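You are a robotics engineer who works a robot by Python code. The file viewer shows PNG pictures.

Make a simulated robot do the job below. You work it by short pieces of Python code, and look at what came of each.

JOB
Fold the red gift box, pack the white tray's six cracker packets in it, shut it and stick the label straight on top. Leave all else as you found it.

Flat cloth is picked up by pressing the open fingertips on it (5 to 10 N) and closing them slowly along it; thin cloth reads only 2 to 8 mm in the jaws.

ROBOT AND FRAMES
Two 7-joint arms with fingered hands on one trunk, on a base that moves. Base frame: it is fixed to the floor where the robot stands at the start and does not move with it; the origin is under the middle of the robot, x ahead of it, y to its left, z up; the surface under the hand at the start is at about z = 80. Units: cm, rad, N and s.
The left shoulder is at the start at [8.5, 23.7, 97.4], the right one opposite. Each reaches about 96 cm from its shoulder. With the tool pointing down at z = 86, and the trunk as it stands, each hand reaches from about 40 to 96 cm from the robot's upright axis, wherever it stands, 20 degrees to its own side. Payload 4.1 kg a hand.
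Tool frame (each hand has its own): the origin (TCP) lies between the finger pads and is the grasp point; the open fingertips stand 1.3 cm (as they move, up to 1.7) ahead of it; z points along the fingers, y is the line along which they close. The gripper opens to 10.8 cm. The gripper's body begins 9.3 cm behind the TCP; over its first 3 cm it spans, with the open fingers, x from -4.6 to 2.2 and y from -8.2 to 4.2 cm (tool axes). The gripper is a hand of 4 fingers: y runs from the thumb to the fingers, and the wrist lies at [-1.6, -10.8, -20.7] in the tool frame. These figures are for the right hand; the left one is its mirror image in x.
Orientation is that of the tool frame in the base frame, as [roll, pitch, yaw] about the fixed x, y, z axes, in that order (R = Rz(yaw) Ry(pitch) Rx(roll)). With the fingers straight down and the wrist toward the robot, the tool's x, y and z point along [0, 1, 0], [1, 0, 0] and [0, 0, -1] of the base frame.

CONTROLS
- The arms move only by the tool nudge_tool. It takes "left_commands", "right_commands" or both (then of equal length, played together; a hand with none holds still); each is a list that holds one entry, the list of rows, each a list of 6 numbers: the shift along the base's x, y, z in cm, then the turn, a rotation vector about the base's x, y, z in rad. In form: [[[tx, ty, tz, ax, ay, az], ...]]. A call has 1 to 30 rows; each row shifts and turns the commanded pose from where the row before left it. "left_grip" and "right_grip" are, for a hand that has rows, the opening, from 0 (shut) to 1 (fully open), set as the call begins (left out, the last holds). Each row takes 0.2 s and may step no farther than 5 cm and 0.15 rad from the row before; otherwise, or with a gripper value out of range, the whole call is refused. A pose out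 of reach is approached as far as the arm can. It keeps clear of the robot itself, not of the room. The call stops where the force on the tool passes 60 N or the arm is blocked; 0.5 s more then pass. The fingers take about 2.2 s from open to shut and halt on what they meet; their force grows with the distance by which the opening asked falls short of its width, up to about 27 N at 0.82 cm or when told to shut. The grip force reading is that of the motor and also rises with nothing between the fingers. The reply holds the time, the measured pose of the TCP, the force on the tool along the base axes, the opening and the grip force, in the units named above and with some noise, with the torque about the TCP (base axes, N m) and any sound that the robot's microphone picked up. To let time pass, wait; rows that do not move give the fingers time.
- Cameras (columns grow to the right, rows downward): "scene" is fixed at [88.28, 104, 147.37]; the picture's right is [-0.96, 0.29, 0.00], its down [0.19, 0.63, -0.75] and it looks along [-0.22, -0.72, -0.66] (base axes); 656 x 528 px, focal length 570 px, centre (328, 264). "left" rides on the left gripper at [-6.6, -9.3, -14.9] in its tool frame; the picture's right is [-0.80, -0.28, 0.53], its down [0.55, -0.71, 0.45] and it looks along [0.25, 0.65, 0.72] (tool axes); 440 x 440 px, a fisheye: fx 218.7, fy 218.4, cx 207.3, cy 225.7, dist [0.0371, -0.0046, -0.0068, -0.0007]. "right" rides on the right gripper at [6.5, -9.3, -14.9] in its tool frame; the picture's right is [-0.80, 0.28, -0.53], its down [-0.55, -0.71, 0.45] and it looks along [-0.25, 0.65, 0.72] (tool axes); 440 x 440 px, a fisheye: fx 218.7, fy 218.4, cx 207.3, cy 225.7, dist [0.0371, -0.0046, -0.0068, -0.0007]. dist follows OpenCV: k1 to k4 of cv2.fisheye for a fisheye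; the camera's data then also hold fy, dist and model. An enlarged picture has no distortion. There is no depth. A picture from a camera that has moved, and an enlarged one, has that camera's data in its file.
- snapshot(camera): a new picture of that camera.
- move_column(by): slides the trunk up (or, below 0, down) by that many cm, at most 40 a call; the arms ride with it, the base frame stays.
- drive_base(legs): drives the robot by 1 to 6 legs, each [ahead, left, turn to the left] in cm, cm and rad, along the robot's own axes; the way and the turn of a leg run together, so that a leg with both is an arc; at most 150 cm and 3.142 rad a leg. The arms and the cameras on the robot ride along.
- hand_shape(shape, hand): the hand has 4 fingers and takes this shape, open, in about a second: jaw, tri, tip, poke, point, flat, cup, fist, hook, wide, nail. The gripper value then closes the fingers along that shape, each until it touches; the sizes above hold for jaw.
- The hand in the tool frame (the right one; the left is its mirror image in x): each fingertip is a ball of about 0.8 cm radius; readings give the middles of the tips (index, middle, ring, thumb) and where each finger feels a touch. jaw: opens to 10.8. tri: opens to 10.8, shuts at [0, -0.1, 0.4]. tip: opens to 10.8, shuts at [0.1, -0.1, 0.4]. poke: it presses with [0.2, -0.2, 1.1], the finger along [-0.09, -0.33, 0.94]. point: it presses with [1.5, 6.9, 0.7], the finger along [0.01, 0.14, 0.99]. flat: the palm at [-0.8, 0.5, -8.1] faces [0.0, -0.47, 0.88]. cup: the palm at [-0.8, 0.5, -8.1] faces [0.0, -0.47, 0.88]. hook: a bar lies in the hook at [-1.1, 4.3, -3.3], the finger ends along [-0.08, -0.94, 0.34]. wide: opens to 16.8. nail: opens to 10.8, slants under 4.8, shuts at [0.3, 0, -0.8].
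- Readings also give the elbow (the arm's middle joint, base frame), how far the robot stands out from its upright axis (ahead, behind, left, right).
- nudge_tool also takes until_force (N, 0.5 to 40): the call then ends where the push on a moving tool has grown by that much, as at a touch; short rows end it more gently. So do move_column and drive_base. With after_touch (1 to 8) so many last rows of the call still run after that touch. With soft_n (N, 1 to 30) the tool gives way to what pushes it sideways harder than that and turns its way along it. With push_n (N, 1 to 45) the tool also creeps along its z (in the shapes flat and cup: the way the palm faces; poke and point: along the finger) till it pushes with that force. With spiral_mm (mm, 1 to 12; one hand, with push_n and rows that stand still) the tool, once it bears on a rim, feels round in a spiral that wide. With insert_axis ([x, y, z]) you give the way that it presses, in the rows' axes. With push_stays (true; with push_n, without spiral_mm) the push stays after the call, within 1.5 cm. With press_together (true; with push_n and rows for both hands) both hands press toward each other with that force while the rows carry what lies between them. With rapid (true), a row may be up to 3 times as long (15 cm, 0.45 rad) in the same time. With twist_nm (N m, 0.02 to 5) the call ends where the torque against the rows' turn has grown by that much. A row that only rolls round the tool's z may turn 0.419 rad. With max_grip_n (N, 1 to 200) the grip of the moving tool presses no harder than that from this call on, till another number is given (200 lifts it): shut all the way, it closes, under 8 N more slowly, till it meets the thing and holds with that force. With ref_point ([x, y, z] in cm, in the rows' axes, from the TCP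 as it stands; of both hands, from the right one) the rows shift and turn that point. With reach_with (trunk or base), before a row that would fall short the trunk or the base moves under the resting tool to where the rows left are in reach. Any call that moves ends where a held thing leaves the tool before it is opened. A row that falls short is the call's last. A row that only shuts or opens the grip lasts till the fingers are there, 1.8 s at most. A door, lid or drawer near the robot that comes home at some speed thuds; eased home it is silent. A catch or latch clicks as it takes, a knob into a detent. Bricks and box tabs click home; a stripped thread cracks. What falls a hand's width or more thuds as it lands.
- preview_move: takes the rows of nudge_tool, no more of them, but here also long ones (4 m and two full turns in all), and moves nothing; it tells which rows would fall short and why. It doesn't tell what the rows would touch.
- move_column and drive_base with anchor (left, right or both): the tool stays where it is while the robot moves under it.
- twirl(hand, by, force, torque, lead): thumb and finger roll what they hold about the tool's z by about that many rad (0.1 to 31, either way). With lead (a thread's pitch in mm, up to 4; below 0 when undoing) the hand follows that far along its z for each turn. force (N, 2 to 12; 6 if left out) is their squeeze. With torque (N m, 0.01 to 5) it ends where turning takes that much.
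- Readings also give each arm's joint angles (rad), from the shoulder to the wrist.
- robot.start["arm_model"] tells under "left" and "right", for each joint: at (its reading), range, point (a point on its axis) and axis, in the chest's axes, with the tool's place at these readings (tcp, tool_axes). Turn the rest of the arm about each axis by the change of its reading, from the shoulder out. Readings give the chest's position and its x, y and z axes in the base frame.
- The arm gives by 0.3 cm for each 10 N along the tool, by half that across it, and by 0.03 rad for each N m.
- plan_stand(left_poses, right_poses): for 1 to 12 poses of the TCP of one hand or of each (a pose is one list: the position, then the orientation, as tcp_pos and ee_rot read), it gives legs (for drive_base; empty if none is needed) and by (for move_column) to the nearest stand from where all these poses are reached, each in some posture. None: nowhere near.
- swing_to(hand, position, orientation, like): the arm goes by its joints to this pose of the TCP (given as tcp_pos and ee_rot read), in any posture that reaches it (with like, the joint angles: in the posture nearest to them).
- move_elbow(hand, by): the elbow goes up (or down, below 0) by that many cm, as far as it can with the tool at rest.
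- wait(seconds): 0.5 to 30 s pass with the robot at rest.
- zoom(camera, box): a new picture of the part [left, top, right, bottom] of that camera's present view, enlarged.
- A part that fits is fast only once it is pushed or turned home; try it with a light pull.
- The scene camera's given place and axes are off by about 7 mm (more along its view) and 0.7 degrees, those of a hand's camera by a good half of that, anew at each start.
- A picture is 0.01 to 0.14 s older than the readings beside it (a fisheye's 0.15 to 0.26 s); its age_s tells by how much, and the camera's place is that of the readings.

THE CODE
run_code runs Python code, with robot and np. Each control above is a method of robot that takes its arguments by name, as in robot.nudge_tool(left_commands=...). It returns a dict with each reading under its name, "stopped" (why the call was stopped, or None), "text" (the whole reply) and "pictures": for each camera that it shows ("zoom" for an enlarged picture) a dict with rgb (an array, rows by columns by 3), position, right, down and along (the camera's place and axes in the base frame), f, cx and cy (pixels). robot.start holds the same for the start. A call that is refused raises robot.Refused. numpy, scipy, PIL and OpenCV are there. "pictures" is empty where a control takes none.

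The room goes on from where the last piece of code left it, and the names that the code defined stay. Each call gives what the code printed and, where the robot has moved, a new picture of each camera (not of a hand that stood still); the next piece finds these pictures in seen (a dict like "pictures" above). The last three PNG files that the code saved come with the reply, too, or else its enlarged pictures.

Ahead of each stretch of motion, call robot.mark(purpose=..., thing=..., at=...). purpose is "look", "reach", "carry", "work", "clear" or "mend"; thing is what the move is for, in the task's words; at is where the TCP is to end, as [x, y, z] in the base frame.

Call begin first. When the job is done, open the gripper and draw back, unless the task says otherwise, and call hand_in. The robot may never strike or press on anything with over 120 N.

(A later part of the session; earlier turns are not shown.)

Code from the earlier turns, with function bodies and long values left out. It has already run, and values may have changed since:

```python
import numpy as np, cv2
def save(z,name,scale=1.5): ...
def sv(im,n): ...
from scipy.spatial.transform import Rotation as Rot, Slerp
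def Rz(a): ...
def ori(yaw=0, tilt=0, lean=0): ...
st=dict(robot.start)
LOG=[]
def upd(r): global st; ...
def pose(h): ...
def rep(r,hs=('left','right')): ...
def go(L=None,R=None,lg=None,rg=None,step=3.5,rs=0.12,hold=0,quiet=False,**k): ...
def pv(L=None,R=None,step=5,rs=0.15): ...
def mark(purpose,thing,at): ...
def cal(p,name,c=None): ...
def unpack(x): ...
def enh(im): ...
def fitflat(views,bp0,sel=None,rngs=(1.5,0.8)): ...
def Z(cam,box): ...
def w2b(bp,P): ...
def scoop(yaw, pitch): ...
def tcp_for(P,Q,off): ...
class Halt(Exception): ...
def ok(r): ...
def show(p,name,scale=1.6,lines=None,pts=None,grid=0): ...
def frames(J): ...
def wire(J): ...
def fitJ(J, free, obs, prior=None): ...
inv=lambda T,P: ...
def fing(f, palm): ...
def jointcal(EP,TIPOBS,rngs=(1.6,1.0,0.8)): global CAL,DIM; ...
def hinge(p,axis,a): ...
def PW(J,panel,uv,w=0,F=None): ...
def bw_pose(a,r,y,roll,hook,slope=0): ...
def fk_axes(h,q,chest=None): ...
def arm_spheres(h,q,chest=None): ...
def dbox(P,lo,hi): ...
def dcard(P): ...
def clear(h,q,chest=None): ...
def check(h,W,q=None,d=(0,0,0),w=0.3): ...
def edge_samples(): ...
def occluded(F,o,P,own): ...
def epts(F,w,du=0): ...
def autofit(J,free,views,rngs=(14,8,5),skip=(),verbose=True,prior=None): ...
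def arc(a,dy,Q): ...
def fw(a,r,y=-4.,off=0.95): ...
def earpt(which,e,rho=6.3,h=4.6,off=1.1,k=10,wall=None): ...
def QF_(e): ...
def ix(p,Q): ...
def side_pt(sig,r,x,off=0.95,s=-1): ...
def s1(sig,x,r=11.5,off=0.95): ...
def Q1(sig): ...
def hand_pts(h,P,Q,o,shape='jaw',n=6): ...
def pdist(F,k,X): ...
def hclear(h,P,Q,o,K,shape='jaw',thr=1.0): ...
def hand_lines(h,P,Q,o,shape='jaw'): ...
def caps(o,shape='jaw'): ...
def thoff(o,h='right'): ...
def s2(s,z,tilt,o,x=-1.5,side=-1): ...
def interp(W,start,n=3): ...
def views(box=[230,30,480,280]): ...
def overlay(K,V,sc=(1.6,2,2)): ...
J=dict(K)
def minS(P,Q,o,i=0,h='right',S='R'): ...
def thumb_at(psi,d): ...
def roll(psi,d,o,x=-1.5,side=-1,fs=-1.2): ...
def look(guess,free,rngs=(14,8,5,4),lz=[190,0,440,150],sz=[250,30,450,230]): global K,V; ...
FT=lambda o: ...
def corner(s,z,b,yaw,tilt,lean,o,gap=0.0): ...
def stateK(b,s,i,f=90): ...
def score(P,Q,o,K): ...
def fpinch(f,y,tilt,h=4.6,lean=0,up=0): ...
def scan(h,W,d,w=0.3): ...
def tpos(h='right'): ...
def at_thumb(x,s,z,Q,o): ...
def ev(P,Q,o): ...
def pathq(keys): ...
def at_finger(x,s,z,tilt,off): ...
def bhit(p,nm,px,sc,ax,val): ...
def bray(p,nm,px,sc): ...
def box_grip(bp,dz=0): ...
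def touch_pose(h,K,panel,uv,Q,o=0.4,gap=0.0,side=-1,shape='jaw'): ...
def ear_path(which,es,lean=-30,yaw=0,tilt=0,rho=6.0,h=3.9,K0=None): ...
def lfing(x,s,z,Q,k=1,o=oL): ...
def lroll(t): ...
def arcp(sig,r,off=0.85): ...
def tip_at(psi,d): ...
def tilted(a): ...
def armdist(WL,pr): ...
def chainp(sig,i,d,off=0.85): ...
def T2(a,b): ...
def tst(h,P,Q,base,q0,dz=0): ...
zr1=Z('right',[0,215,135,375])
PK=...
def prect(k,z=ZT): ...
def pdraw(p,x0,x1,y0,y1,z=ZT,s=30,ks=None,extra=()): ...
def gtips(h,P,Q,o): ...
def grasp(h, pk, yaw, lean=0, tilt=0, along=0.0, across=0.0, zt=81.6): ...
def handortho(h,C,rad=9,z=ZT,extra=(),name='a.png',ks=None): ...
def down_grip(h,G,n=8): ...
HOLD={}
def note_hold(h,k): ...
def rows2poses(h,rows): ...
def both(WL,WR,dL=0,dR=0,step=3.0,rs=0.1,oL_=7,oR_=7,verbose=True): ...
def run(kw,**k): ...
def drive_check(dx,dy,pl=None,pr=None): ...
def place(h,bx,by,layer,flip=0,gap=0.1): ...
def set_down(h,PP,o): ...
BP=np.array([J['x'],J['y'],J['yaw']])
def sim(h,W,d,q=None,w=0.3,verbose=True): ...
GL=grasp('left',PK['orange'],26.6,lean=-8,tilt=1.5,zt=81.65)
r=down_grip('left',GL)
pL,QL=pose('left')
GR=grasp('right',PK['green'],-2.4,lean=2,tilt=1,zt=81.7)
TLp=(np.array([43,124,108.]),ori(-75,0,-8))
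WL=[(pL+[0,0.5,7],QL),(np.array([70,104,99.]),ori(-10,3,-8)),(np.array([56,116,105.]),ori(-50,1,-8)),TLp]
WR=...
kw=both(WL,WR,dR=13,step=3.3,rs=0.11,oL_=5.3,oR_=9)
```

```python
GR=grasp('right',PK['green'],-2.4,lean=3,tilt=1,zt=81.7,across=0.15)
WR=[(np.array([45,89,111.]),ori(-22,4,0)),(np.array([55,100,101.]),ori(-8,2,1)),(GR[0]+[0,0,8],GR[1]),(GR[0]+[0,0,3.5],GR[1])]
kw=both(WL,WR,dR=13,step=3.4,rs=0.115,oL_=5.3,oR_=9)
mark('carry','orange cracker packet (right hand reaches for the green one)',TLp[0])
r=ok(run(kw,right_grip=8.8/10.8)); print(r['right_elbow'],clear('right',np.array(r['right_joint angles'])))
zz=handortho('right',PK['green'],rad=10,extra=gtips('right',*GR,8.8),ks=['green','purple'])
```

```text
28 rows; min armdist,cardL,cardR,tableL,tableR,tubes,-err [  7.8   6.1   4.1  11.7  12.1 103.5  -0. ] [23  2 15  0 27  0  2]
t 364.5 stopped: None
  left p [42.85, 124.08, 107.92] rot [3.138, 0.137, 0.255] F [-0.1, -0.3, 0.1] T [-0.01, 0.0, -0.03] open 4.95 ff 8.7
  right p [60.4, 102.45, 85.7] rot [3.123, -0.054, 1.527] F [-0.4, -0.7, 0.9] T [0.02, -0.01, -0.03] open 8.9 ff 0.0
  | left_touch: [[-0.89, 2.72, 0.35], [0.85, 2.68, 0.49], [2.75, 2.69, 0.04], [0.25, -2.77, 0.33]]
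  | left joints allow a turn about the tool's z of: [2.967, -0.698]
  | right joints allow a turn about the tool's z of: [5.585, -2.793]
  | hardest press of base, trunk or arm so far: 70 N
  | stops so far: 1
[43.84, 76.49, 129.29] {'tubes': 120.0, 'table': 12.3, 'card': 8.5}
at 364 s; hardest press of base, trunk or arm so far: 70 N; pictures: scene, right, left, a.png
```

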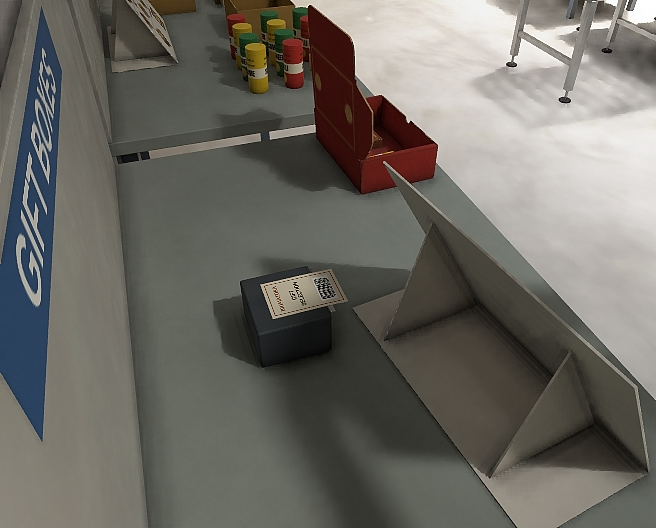

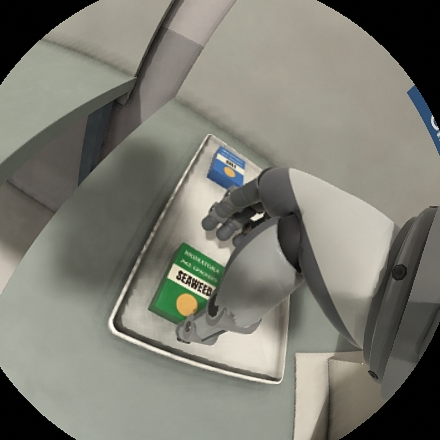

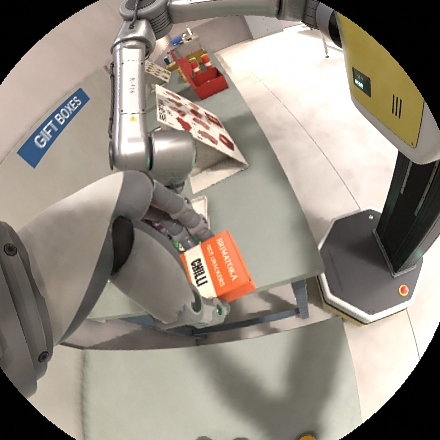

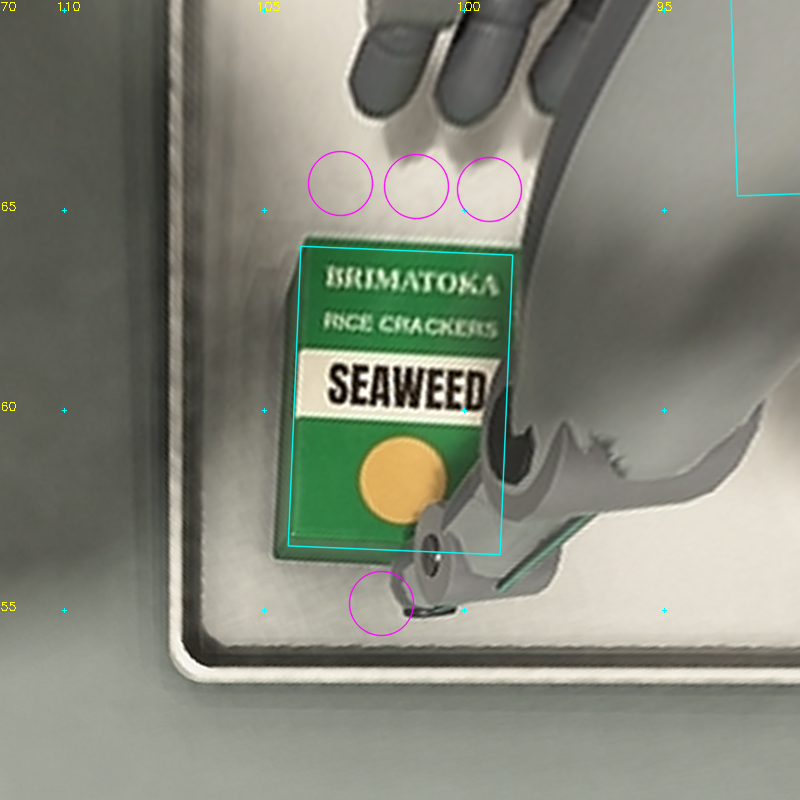

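```python
PK['green']=[60.35,101.55,-2.4]
GR=grasp('right',PK['green'],-2.4,lean=4,tilt=1,zt=81.75,across=0.05,along=0.2)
r=down_grip('right',GR); note_hold('right','green')
pR,QR=pose('right')
for TR in ([44,86,106],[44,80,108],[43,90,104]):
    TRp=(np.array(TR,float),ori(-8,1,4))
    WR=[(pR+[0,0,7],QR),(np.array([52,98,99.]),QR),TRp]
    kw=both([pose('left')],WR,step=3.3,oL_=5.3,oR_=7.6); print(TR,drive_check(-10,-90,None,TRp),robot.preview_move(right_commands=kw['right_commands'])['text'][:150])
```

```text
t 366.4 stopped: None
  right p [60.48, 102.49, 82.2] rot [3.117, -0.068, 1.536] F [-0.4, 0.0, -1.0] T [-0.04, -0.02, 0.02] open 8.9 ff 0.0
  | left_touch: [[-0.91, 2.68, 0.41], [1.01, 2.74, 0.45], [2.67, 2.72, -0.08], [0.33, -2.82, 0.26]]
  | right joints allow a turn about the tool's z of: [5.585, -2.793]
  | hardest press of base, trunk or arm so far: 70 N
  | stops so far: 1
t 368.1 stopped: None
  right p [60.48, 102.49, 82.2] rot [3.117, -0.068, 1.536] F [0.2, -0.4, 1.1] T [0.02, -0.01, 0.02] open 7.04 ff 8.1
  | left_mean force: [0.06, 0.0, -0.08]
  | left_touch: [[-0.91, 2.72, 0.37], [1.0, 2.72, 0.41], [2.72, 2.69, 0.01], [0.25, -2.8, 0.28]]
  | right_mean force: [0.15, 0.13, -0.12]
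  | right_touch: [[0.91, 3.61, 0.43], [-0.96, 3.64, 0.44], [-2.72, 3.59, 0.05], [-0.53, -3.91, 0.33]]
  | right joints allow a turn about the tool's z of: [5.585, -2.793]
  | hardest press of base, trunk or arm so far: 70 N
  | stops so far: 1
[[ 64.66 103.21  82.01]
 [ 64.62 101.38  81.86]
 [ 64.63  99.57  82.12]
 [ 56.   102.2   81.77]]
[-0.99 -0.11  0.68]
12 rows; min armdist,cardL,cardR,tableL,tableR,tubes,-err [  9.5  37.    2.1  35.9  11.7 107.8  -0. ] [ 3  0 10  0  0 11  0]
[44, 86, 106] [7.5, 2.9] every row is in reach
right fingertips at the last pose, as now bent (base frame): [[48.3, 86.3, 105.8], [48.1, 84.4, 105.6], [47.8, 82.7, 105.9], [39
13 rows; min armdist,cardL,cardR,tableL,tableR,tubes,-err [  9.5  37.    0.2  35.9  11.9 101.4  -0. ] [ 3  0 10  0  0 12 12]
[44, 80, 108] [7.5, 3.7] every row is in reach
right fingertips at the last pose, as now bent (base frame): [[48.3, 80.3, 107.7], [48.1, 78.4, 107.6], [47.8, 76.7, 107.9], [39
11 rows; min armdist,cardL,cardR,tableL,tableR,tubes,-err [  9.5  37.    4.8  35.9  11.7 112.6  -0. ] [ 3  0 10  0  0 10  0]
[43, 90, 104] [7.5, 3.2] every row is in reach
right fingertips at the last pose, as now bent (base frame): [[47.3, 90.3, 103.8], [47.1, 88.4, 103.6], [46.8, 86.7, 103.9], [38
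at 368 s; hardest press of base, trunk or arm so far: 70 N; pictures: scene, right
```

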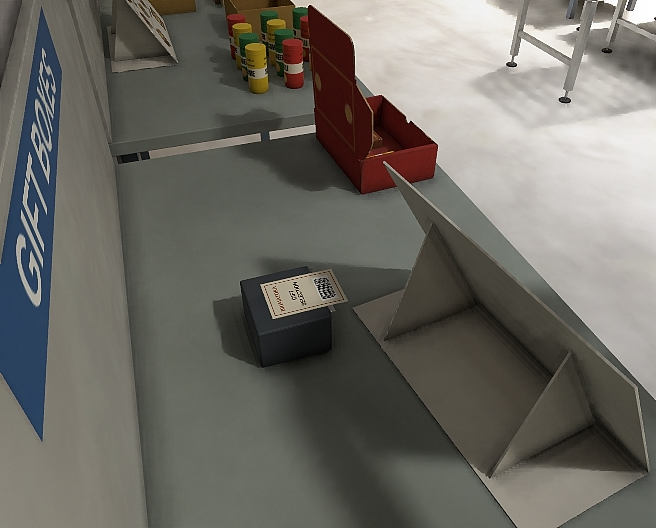

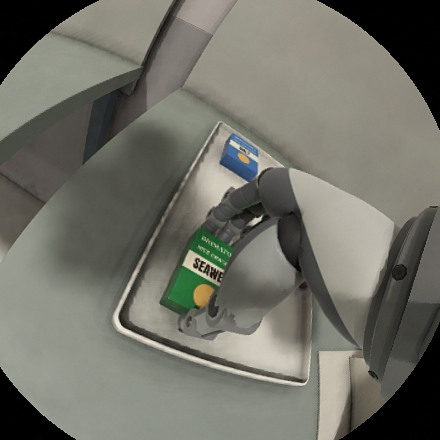

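```python
TRp=(np.array([43,91,112.]),ori(-8,1,4))
WR=[(pR+[0,0,7],QR),(np.array([52,99,100.]),QR),TRp]
kw=both([pose('left')],WR,step=3.3,oL_=5.3,oR_=7.6); dc=drive_check(-11,-92,None,TRp); r=robot.preview_move(right_commands=kw['right_commands']); print(dc,r['text'][:200])
assert min(dc)>5 and 'every row' in r['text']
mark('carry','green cracker packet',TRp[0])
r=ok(go(R=WR,step=3.3))
mark('carry','green and orange cracker packets',[32,-1,112])
r=upd(robot.drive_base(legs=[[-11.4,-92,0]])); LOG.append(r); rep(r); print(r['robot x, y, heading'])
zz=handortho('right',BP,rad=15,ks=['brown'],name='c.png',z=82.7)
```

```text
12 rows; min armdist,cardL,cardR,tableL,tableR,tubes,-err [  9.   37.    7.3  35.9  11.8 111.8  -0. ] [ 3  0 10  0  0 11  0]
[7.8, 7.0] every row is in reach
right fingertips at the last pose, as now bent (base frame): [[47.4, 91.3, 111.8], [47.1, 89.4, 111.6], [46.9, 87.7, 111.9], [38.6, 91.1, 111.7]]
t 371.0 stopped: None
  right p [43.17, 90.9, 112.07] rot [3.127, -0.078, 1.43] F [0.3, -0.1, 0.3] T [0.0, -0.01, 0.01] open 7.04 ff 8.4
  | left_touch: [[-0.94, 2.65, 0.35], [1.03, 2.74, 0.39], [2.72, 2.71, -0.04], [0.32, -2.76, 0.34]]
  | right_touch: [[0.91, 3.63, 0.31], [-0.91, 3.59, 0.41], [-2.7, 3.59, -0.04], [-0.53, -3.93, 0.27]]
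  | right joints allow a turn about the tool's z of: [5.061, -1.047]
  | hardest press of base, trunk or arm so far: 70 N
  | stops so far: 1
t 376.5 stopped: None
  left p [31.68, 30.91, 107.89] rot [3.136, 0.142, 0.256] F [0.1, -0.2, -0.2] T [0.0, 0.0, -0.02] open 5.06 ff 8.4
  right p [32.05, -2.15, 112.13] rot [3.128, -0.075, 1.432] F [-0.5, -0.7, -0.9] T [0.01, -0.01, 0.03] open 7.15 ff 7.6
  | left_touch: [[-0.89, 2.71, 0.44], [0.93, 2.7, 0.39], [2.69, 2.7, 0.01], [0.28, -2.77, 0.27]]
  | right_touch: [[0.91, 3.65, 0.33], [-1.02, 3.56, 0.49], [-2.65, 3.6, -0.07], [-0.51, -3.93, 0.33]]
  | hardest press of base, trunk or arm so far: 70 N
  | stops so far: 1
[-13.02, 6.82, 0.003]
at 376 s; hardest press of base, trunk or arm so far: 70 N; pictures: scene, right, left, c.png
```

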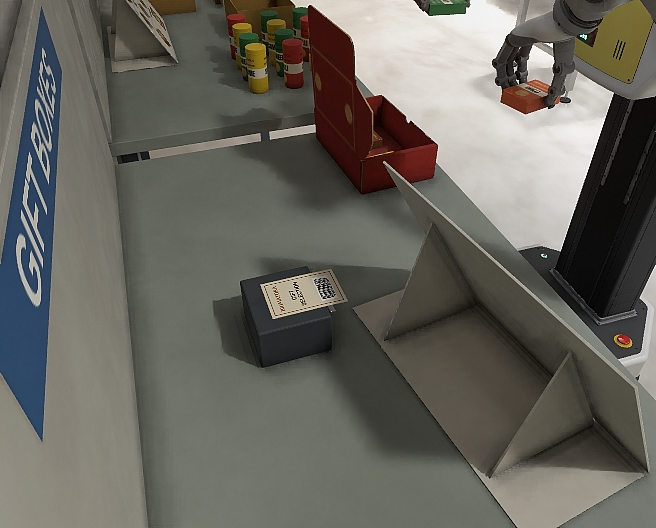

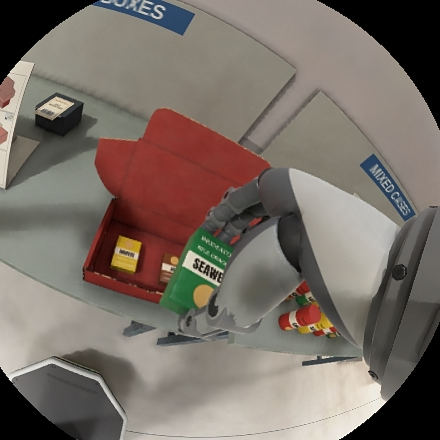

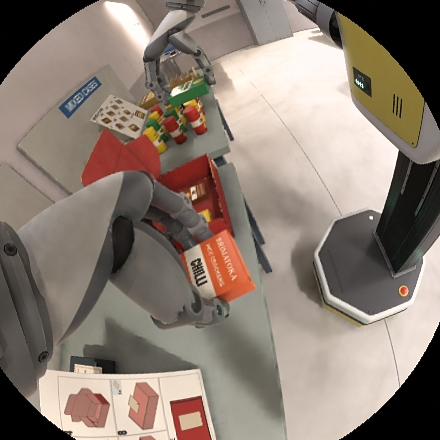

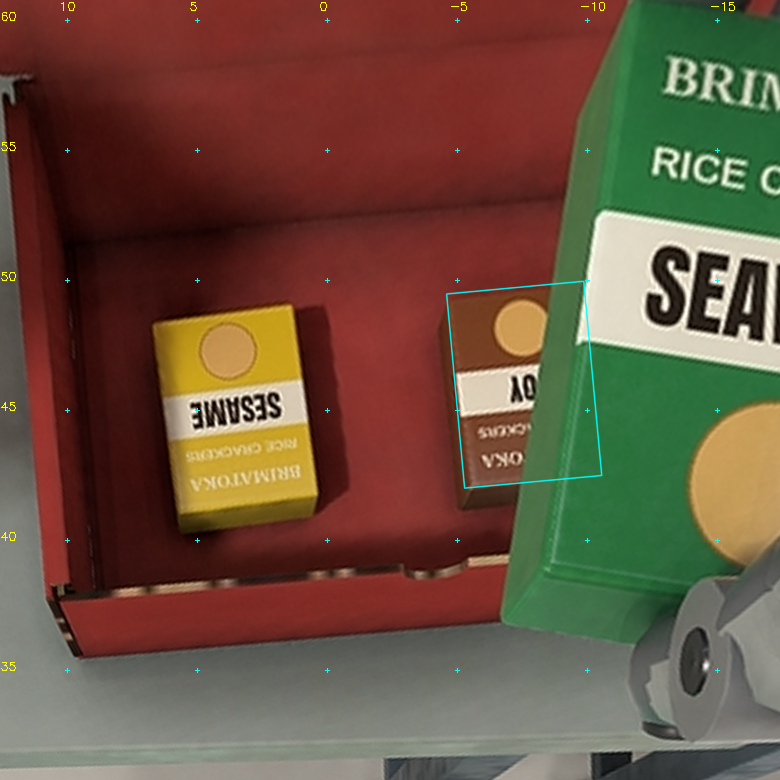

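```python
PK['yellow']=[45.07,3.55,7.2]; PK['brown']=[45.95,-7.6,5.3]; PWD=5.4; PL=7.55
def place_w(h,x,y,yaw,layer,gap=0.0):
    k,off,Rk=HOLD[h]; c=[(Rz(yaw+a)@Rk.T) for a in (0,180)]; Q0=pose(h)[1]
    Q=min(c,key=lambda Q:Rot.from_matrix(Q@Q0.T).magnitude())
    C=np.array([x,y,80.2+2.3/2+layer*2.45+gap]); return C-Q@off,Q
PR=place_w('right',45.45,-2.05,6.2,0); print(PR[0],hclear('right',*PR,8.0,J,thr=2))
WR=[(PR[0]+[-3,0,16],PR[1]),(PR[0]+[0,0,9.5],PR[1]),(PR[0]+[0,0,3.1],PR[1])]
kw=both([pose('left')],WR,step=3.2,oL_=5,oR_=7.5); r=robot.preview_move(right_commands=kw['right_commands']); assert 'every row' in r['text']
print([hclear('right',P,Q,7.3,J,thr=1.5) for P,Q in rows2poses('right',kw['right_commands'][0])])
mark('carry','green cracker packet',PR[0])
r=ok(go(R=WR,step=3.0,hold=1))
def held_rect(h,dz):
    k,off,Rk=HOLD[h]; P,Q=pose(h); return P+(off+(np.array([[1,1,0],[1,-1,0],[-1,-1,0],[-1,1,0],[1,1,0]])*[PL/2,PWD/2,0]+[0,0,dz])@Rk.T)@Q.T
zz=cal(Z('right',[120,200,270,350]),'right'); show(zz,'a.png',2,lines=[held_rect('right',1.25),held_rect('right',-1.1),prect('yellow',82.7),prect('brown',82.7)]); save(zz,'b.png',2)
```

```text
[45.44 -1.1  82.1 ] {'floor': ('th2', 0.4), 'f': ('th0', 1.6), 'table': ('th2', 0.7)}
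10 rows; min armdist,cardL,cardR,tableL,tableR,tubes,-err [19.3 25.6 37.5 24.  11.6 32.2 -0. ] [6 0 9 0 9 9 8]
[{}, {}, {}, {}, {}, {}, {}, {}, {}, {}]
t 379.4 stopped: None
  right p [45.5, -1.18, 85.28] rot [3.117, -0.065, 1.687] F [0.5, -0.6, 0.3] T [-0.02, 0.0, 0.01] open 6.94 ff 8.1
  | left_touch: [[-0.89, 2.72, 0.45], [1.01, 2.66, 0.4], [2.62, 2.64, -0.11], [0.27, -2.75, 0.31]]
  | right_touch: [[0.91, 3.57, 0.47], [-1.03, 3.57, 0.43], [-2.65, 3.63, -0.06], [-0.41, -3.88, 0.28]]
  | right joints allow a turn about the tool's z of: [5.585, -2.443]
  | hardest press of base, trunk or arm so far: 70 N
  | stops so far: 1
at 379 s; hardest press of base, trunk or arm so far: 70 N; pictures: scene, right, a.png, b.png
```

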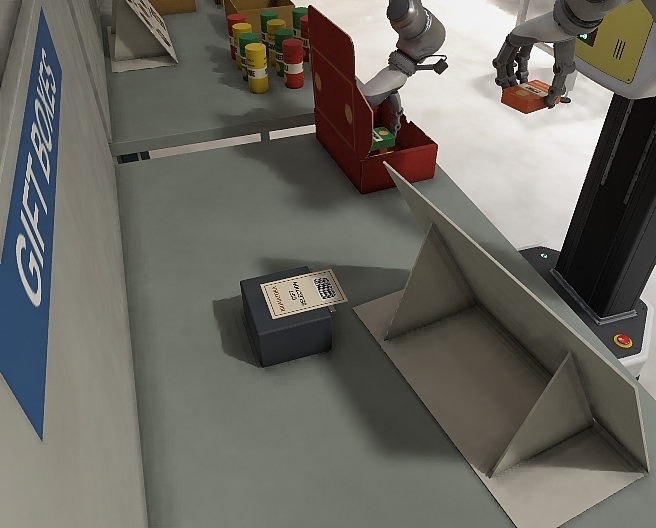

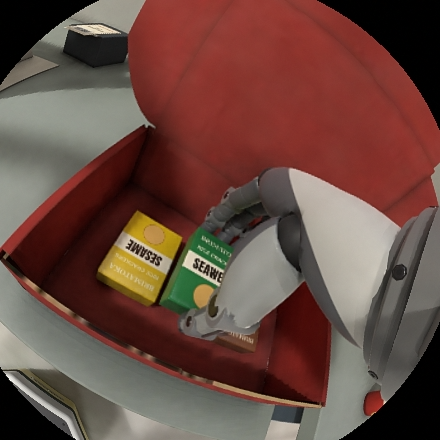

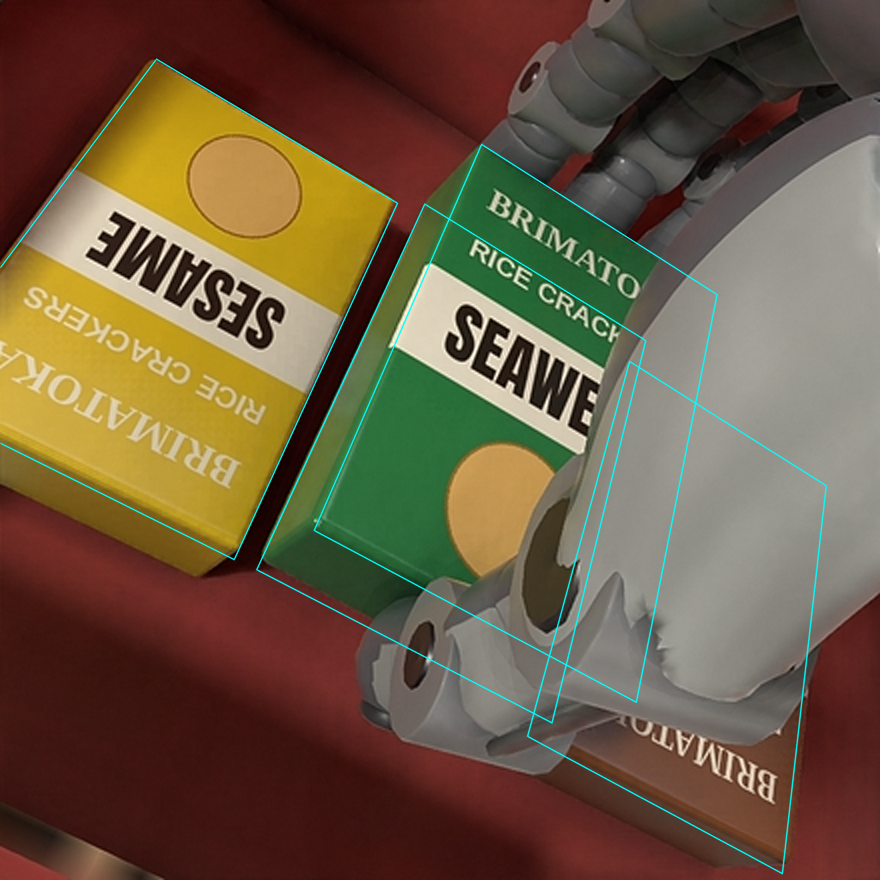

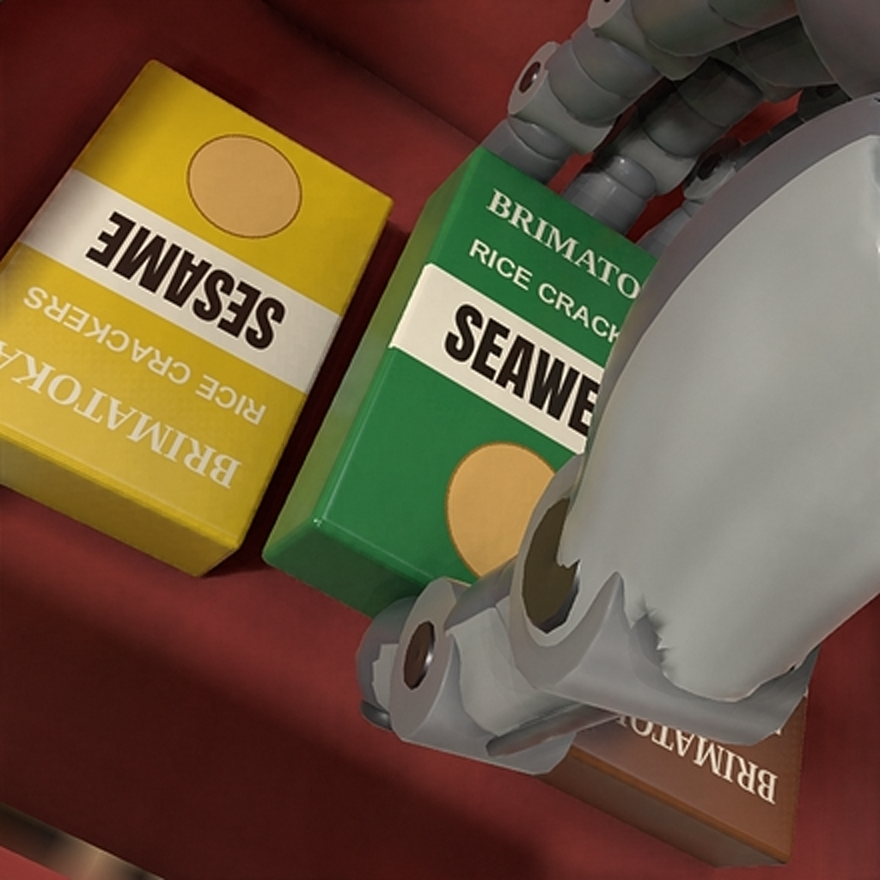

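```python
r=go(R=[(PR[0]+[0,0,-0.4],PR[1])],step=0.6,until_force=2.0)
assert r['right_tcp_pos'][2]<PR[0][2]+0.4
r=upd(robot.nudge_tool(right_commands=[[[0.]*6]],right_grip=8.1/10.8)); rep(r,['right'])
pR,QR=pose('right')
PLc=place_w('left',45.07,3.55,6.8,1,gap=0.1); print(PLc[0],hclear('left',*PLc,6,J,thr=2))
TRp=(np.array([33,-17,111.]),ori(-55,2,8))
WR=[(pR+[0,0,10],QR),(np.array([40,-9,102.]),ori(-20,2,5)),TRp]
WL=[(PLc[0]+[-4,9,16],PLc[1]),(PLc[0]+[0,0,7.5],PLc[1]),(PLc[0]+[0,0,0.9],PLc[1])]
kw=both(WL,WR,dL=7,step=3.2,oL_=5.2,oR_=8.1); print(robot.preview_move(**kw)['text'][:200])
print([hclear('right',P,Q,8.1,J,thr=1.5) for P,Q in rows2poses('right',kw['right_commands'][0])])
print([hclear('left',P,Q,5.2,J,thr=1.5) for P,Q in rows2poses('left',kw['left_commands'][0])])
```

```text
t 381.6 stopped: stopped in row 6 (right hand): the force on the tool changed by as much as was asked; the commanded pose now lies on the row's line, as far along as the tool got
  right p [45.27, -1.03, 82.04] rot [3.119, -0.072, 1.69] F [0.1, -0.2, 0.8] T [0.03, 0.02, 0.04] open 7.07 ff 8.1
  | left_touch: [[-1.0, 2.71, 0.3], [1.01, 2.77, 0.57], [2.76, 2.67, 0.06], [0.29, -2.81, 0.26]]
  | right_touch: [[0.9, 3.62, 0.46], [-1.01, 3.56, 0.46], [-2.67, 3.6, 0.02], [-0.49, -3.9, 0.24]]
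  | right joints allow a turn about the tool's z of: [5.236, -2.443]
  | hardest press of base, trunk or arm so far: 70 N
  | stops so far: 1
  | stopped in row 6 (right hand): the force on the tool changed by as much as was asked; the commanded pose now lies on the row's line, as far along as the tool got
t 383.1 stopped: None
  right p [45.27, -1.03, 82.0] rot [3.117, -0.072, 1.69] F [-0.5, 0.2, -0.4] T [-0.04, -0.01, 0.04] open 8.0 ff 0.0
  | left_mean force: [-0.05, 0.04, -0.25]
  | left_touch: [[-0.87, 2.72, 0.38], [0.82, 2.75, 0.37], [2.65, 2.73, -0.01], [0.36, -2.82, 0.27]]
  | right_mean force: [0.06, 0.16, 0.25]
  | right joints allow a turn about the tool's z of: [5.236, -2.443]
  | hardest press of base, trunk or arm so far: 70 N
  | stops so far: 1
[44.28  3.33 84.66] {'eFL': ('th1', 1.6), 'eBL': ('th1', 1.7), 'sL': ('th1', 1.7), 'iL': ('th1', 1.2)}
20 rows; min armdist,cardL,cardR,tableL,tableR,tubes,-err [17.2 14.6 37.4  8.4 11.6 32.2 -0. ] [17 19  0 19  0  0  2]
every row is in reach
left fingertips at the last pose, as now bent (base frame): [[43.7, 0.0, 85.3], [45.5, 0.1, 85.1], [47.3, 0.4, 85.2], [44.1, 6.7, 85.1]]
right fingertips at the last pose, as now
[{}, {}, {}, {}, {}, {}, {}, {}, {}, {}, {}, {}, {}, {}, {}, {}, {}, {}, {}, {}]
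[{}, {}, {}, {}, {}, {}, {}, {}, {}, {}, {}, {}, {}, {}, {}, {}, {}, {}, {}, {}]
at 383 s; hardest press of base, trunk or arm so far: 70 N; pictures: scene, right
```

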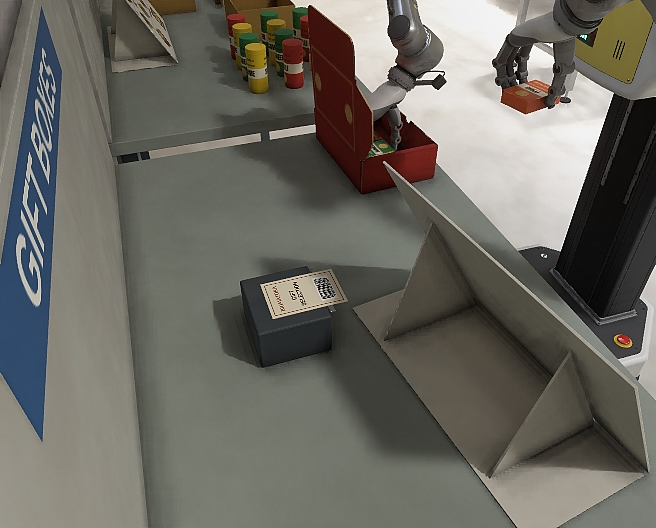

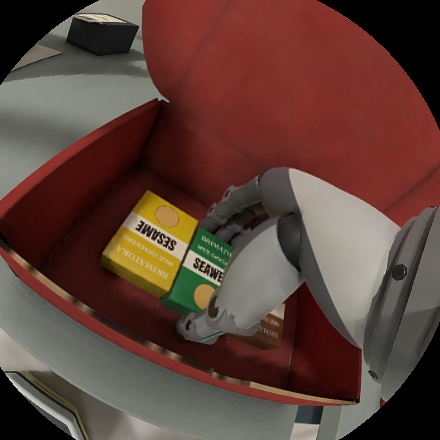

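```python
PK['green']=[45.3,-2.0,6.3]
PLc=place_w('left',45.07,3.75,6.5,1,gap=0.1)
WL=[(PLc[0]+[-4,9,16],PLc[1]),(PLc[0]+[0,0,7.5],PLc[1]),(PLc[0]+[0,0,0.9],PLc[1])]
kw=both(WL,WR,dL=6,step=3.2,oL_=5.2,oR_=8.1)
mark('carry','orange cracker packet (right hand draws back)',PLc[0])
r=ok(run(kw)); r=set_down('left',(PLc[0]+[0,0,-0.2],PLc[1]),6.0)
```

```text
19 rows; min armdist,cardL,cardR,tableL,tableR,tubes,-err [17.4 14.5 37.4  8.4 11.6 32.2 -0. ] [16 18  0 18  0  0  2]
t 388.1 stopped: None
  left p [44.32, 3.67, 85.6] rot [3.123, 0.142, 0.121] F [-0.2, -0.5, -1.4] T [0.01, -0.04, -0.03] open 5.06 ff 7.7
  right p [32.88, -17.02, 111.02] rot [3.105, -0.139, 0.611] F [-0.3, -0.4, -0.3] T [0.0, 0.01, 0.01] open 8.01 ff 0.1
  | left_touch: [[-0.92, 2.64, 0.31], [0.83, 2.75, 0.44], [2.71, 2.74, 0.05], [0.3, -2.84, 0.24]]
  | left joints allow a turn about the tool's z of: [2.793, -2.793]
  | right joints allow a turn about the tool's z of: [4.538, -1.571]
  | hardest press of base, trunk or arm so far: 70 N
  | stops so far: 1
t 389.7 stopped: stopped in row 4 (left hand): the force on the tool changed by as much as was asked; the commanded pose now lies on the row's line, as far along as the tool got
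  left p [44.19, 3.47, 84.24] rot [3.115, 0.142, 0.114] F [-0.8, 1.0, -0.4] T [0.0, -0.01, -0.03] open 5.04 ff 8.0
  | left_touch: [[-0.86, 2.7, 0.41], [0.95, 2.67, 0.4], [2.71, 2.75, -0.02], [0.34, -2.78, 0.34]]
  | left joints allow a turn about the tool's z of: [2.793, -2.967]
  | hardest press of base, trunk or arm so far: 70 N
  | stops so far: 1
  | stopped in row 4 (left hand): the force on the tool changed by as much as was asked; the commanded pose now lies on the row's line, as far along as the tool got
t 391.0 stopped: None
  left p [44.19, 3.46, 84.22] rot [3.115, 0.142, 0.114] F [-0.7, -0.4, 0.0] T [0.01, 0.0, 0.0] open 5.95 ff 0.0
  | left_mean force: [0.07, -0.14, 0.23]
  | right_mean force: [0.16, -0.11, 0.06]
  | left joints allow a turn about the tool's z of: [2.793, -2.967]
  | hardest press of base, trunk or arm so far: 70 N
  | stops so far: 1
at 391 s; hardest press of base, trunk or arm so far: 70 N; pictures: scene, right, left
```

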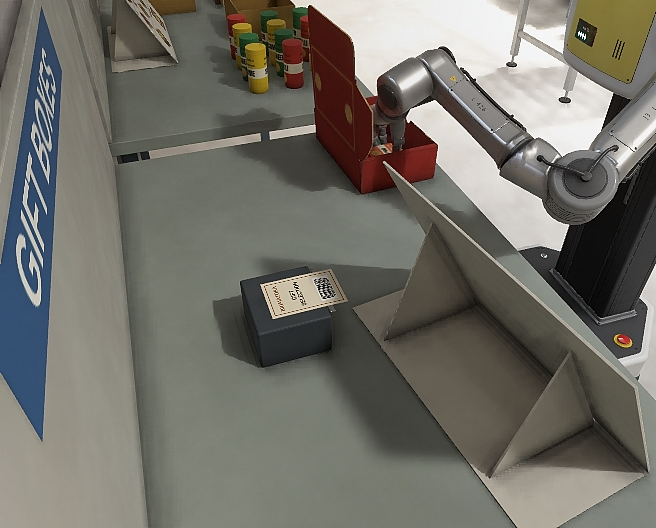

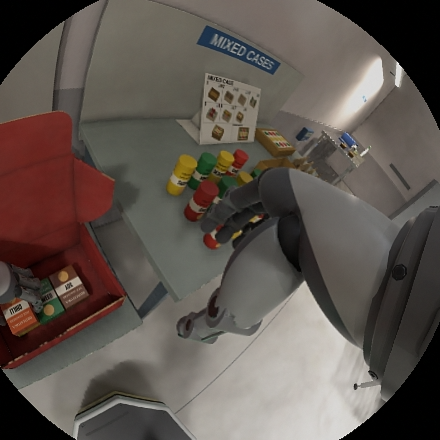

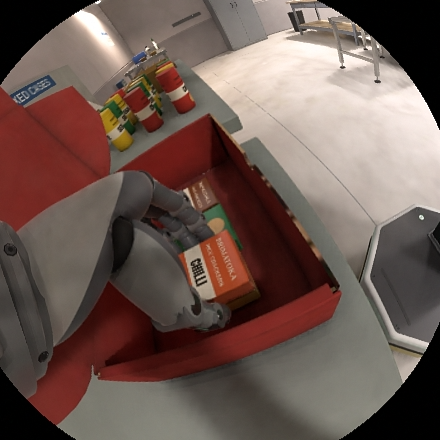

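```python
PH=2.2
pL,QL=pose('left'); TLp=(np.array([32,28,107.]),ori(-72,0,-8))
WL=[(pL+[0,0,8],QL),TLp]; r=pv(L=WL); assert 'every row' in r['text']
mark('clear','orange cracker packet',TLp[0])
r=ok(go(L=WL,step=3.3))
zz=handortho('right',BP,rad=15,ks=['brown','green','yellow'],name='c.png',z=82.6)
dc=drive_check(12.8,112); print(dc, st['left_elbow']); assert min(dc)>4
mark('reach','blue and purple cracker packets',[46,95,111])
r=upd(robot.drive_base(legs=[[12.8+0.34,112,0]])); LOG.append(r); rep(r); print(r['robot x, y, heading'])
zr2=Z('right',[0,150,200,350]); sv(pdraw(cal(zr2,'right'),50,88,85,111,s=24,ks=['blue','purple']),'a.png')
```

```text
every row is in reach
left fingertips at the last pose, as now bent (base frame): [[32.2, 24.2, 106.7], [33.9, 24.6, 106.3], [35.7, 25.2, 106.6], [31.1, 31.7, 106.6]]
t 394.6 stopped: None
  left p [31.95, 27.99, 106.82] rot [-3.141, 0.142, 0.317] F [0.3, -0.5, -0.4] T [-0.03, -0.05, 0.01] open 5.9 ff 0.0
  | left joints allow a turn about the tool's z of: [3.142, -0.524]
  | hardest press of base, trunk or arm so far: 70 N
  | stops so far: 1
[7.1, 5.3] [15.69, 61.69, 107.42]
t 400.5 stopped: None
  left p [45.08, 140.04, 107.03] rot [-3.139, 0.14, 0.313] F [0.0, -0.3, -0.9] T [0.02, 0.03, 0.01] open 5.9 ff 0.0
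  right p [45.76, 95.15, 111.01] rot [3.108, -0.136, 0.604] F [0.0, -0.8, 0.9] T [0.01, -0.01, 0.01] open 8.01 ff 0.2
  | hardest press of base, trunk or arm so far: 70 N
  | stops so far: 1
[0.12, 118.88, -0.004]
at 400 s; hardest press of base, trunk or arm so far: 70 N; pictures: scene, right, left, c.png, a.png
```

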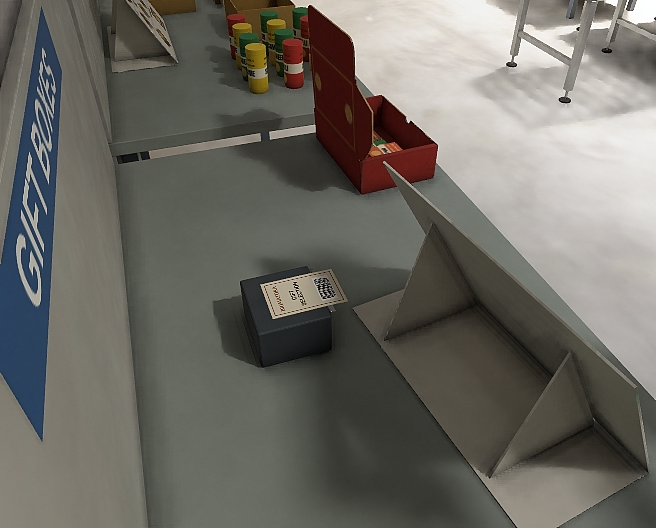

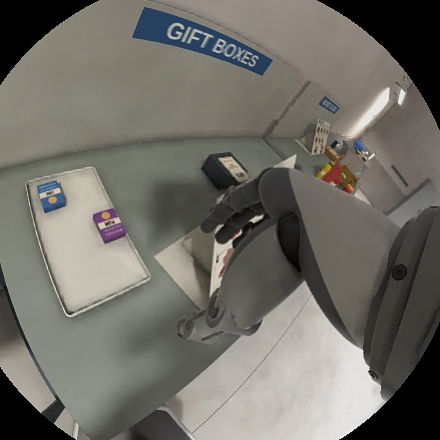

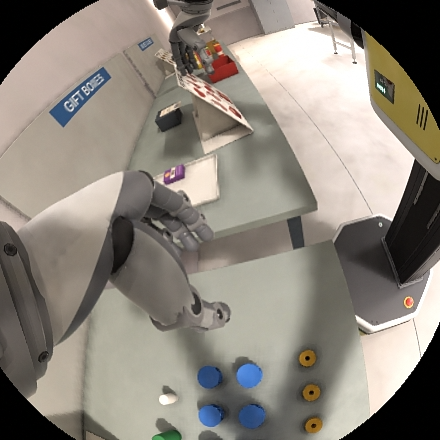

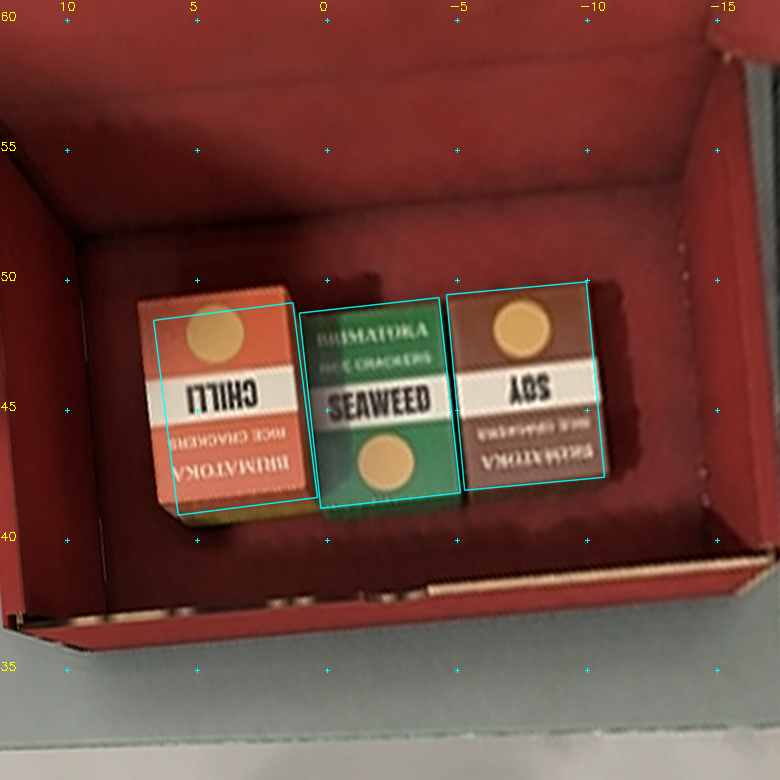

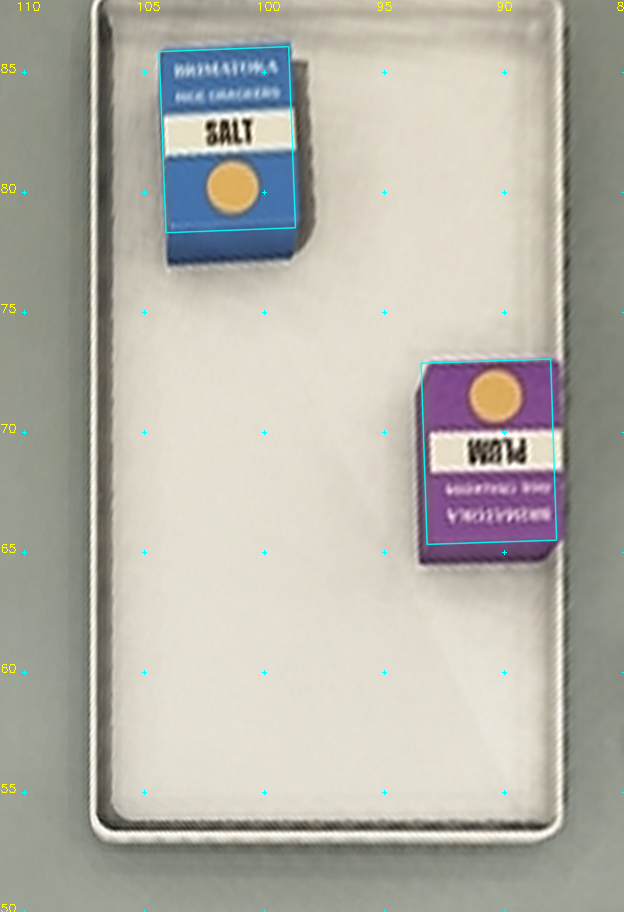

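```python
PK['purple']=[69.2,90.45,1.9]; PK['blue']=[82.25,101.65,2.2]
GR=grasp('right',PK['blue'],-87.8,lean=13,zt=81.7,across=0.15)
WR=[(np.array([60,100,104.]),ori(-68,1,10)),(GR[0]+[-3,0,9],GR[1]),(GR[0]+[0,0,3.5],GR[1])]
kw=both([pose('left')],WR+[GR],step=3.3,oR_=6.4); r=pv(R=WR+[GR]); assert 'every row' in r['text']
print(gtips('right',*GR,6.4).round(2))
mark('reach','blue cracker packet',GR[0])
r=ok(go(R=WR,rg=6.45/10.8,step=3.3,hold=1))
zz=handortho('right',PK['blue'],rad=9,extra=gtips('right',*GR,6.4),ks=['blue','purple'])
```

```text
16 rows; min armdist,cardL,cardR,tableL,tableR,tubes,-err [ 21.1  51.6   8.5  42.6   8.2 123.9  -0. ] [ 7  0  1  0 15  0 14]
every row is in reach
right fingertips at the last pose, as now bent (base frame): [[84.1, 96.7, 82.1], [82.3, 96.7, 81.6], [80.4, 96.5, 81.7], [82.4, 106.3, 81.9]]
[[ 84.09  97.57  81.98]
 [ 82.23  97.5   81.61]
 [ 80.38  97.43  81.59]
 [ 82.53 105.56  81.7 ]]
t 404.8 stopped: None
  right p [82.82, 101.49, 85.82] rot [3.135, -0.226, 0.037] F [-0.2, 0.4, 0.9] T [0.01, -0.01, 0.01] open 6.47 ff 0.0
  | right joints allow a turn about the tool's z of: [0.175, -1.745]
  | hardest press of base, trunk or arm so far: 70 N
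  | stops so far: 1
at 405 s; hardest press of base, trunk or arm so far: 70 N; pictures: scene, right, a.png
```

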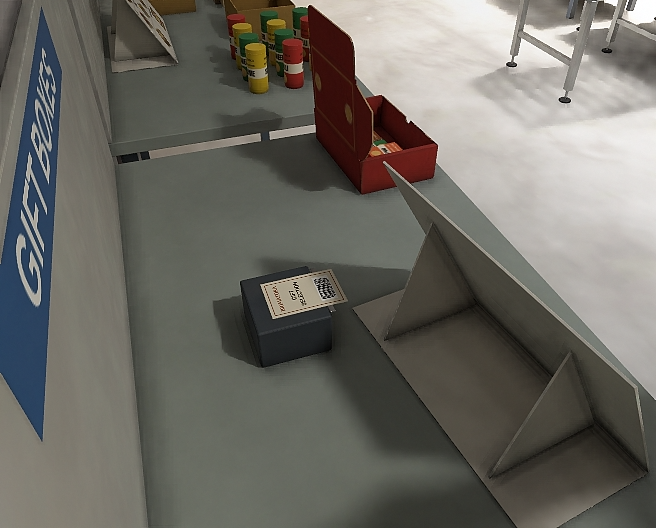

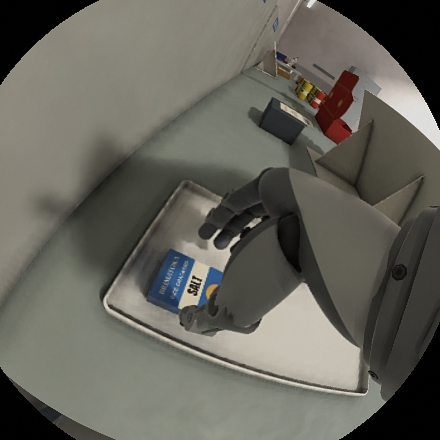

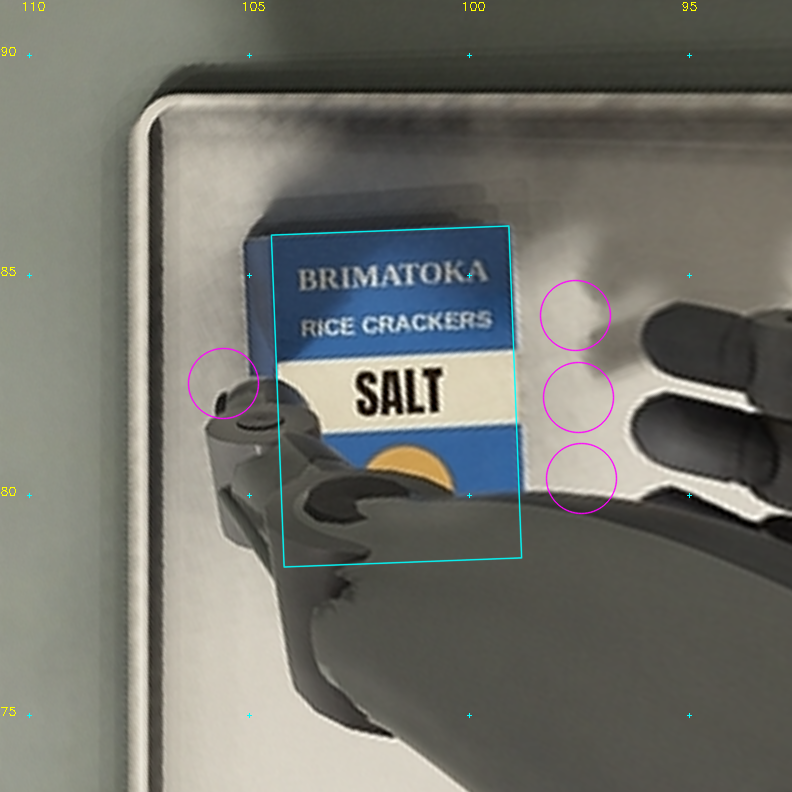

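```python
r=down_grip('right',GR); note_hold('right','blue')
pR,QR=pose('right')
TRp=(np.array([44,88,114.]),ori(-85,0,12))
WR=[(pR+[-0.5,0,7],QR),(np.array([62,100,106.]),QR),(np.array([50,94,113.]),TRp[1]),TRp]
GL=grasp('left',PK['purple'],1.9,lean=-13,tilt=3,zt=81.75,along=0.3)
print(gtips('left',*GL,8.8).round(2))
WL=[(np.array([54,126,103.]),ori(-55,2,-9)),(np.array([64,108,98.]),ori(-25,4,-12)),(GL[0]+[0,3,8],ori(-2,3,-13)),(GL[0]+[0,0,3.5],GL[1])]
kw=both(WL,WR,dL=7,step=3.5,rs=0.11,oL_=8.8,oR_=5.3); print(robot.preview_move(**kw)['text'][:300])
```

```text
t 406.8 stopped: None
  right p [83.13, 101.58, 82.19] rot [-3.138, -0.226, 0.036] F [0.2, -0.2, -0.6] T [0.0, 0.0, 0.02] open 6.47 ff 0.0
  | right joints allow a turn about the tool's z of: [0.0, -2.967]
  | hardest press of base, trunk or arm so far: 70 N
  | stops so far: 1
t 407.9 stopped: None
  right p [83.13, 101.55, 82.22] rot [-3.138, -0.226, 0.034] F [-0.4, 0.2, 0.4] T [-0.01, 0.02, 0.0] open 5.2 ff 7.6
  | left_mean force: [0.1, -0.23, 0.11]
  | right_mean force: [0.01, -0.14, -0.14]
  | right_touch: [[0.9, 2.63, 0.35], [-1.03, 2.66, 0.39], [-2.79, 2.62, -0.02], [-0.26, -2.77, 0.25]]
  | right joints allow a turn about the tool's z of: [0.0, -2.967]
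  | hardest press of base, trunk or arm so far: 70 N
  | stops so far: 1
[[ 84.19  98.29  81.95]
 [ 82.32  98.18  81.64]
 [ 80.51  98.15  81.6 ]
 [ 82.78 105.01  81.92]]
[-1.02 -0.13  0.51]
[[74.42 89.24 82.31]
 [74.38 91.11 81.93]
 [74.32 92.95 81.91]
 [63.96 90.32 81.43]]
25 rows; min armdist,cardL,cardR,tableL,tableR,tubes,-err [  6.6   5.6   8.3  11.8  11.6 118.4  -0. ] [22 24 15 24  0 16  2]
every row is in reach
left fingertips at the last pose, as now bent (base frame): [[73.0, 89.2, 85.8], [73.1, 90.9, 85.3], [73.0, 92.8, 85.4], [65.5, 90.2, 85.2]]
right fingertips at the last pose, as now bent (base frame): [[45.2, 84.8, 113.7], [43.4, 84.5, 113.3], [41.5, 84.4, 113.3], [43.4, 91.4,
at 408 s; hardest press of base, trunk or arm so far: 70 N; pictures: scene, right
```

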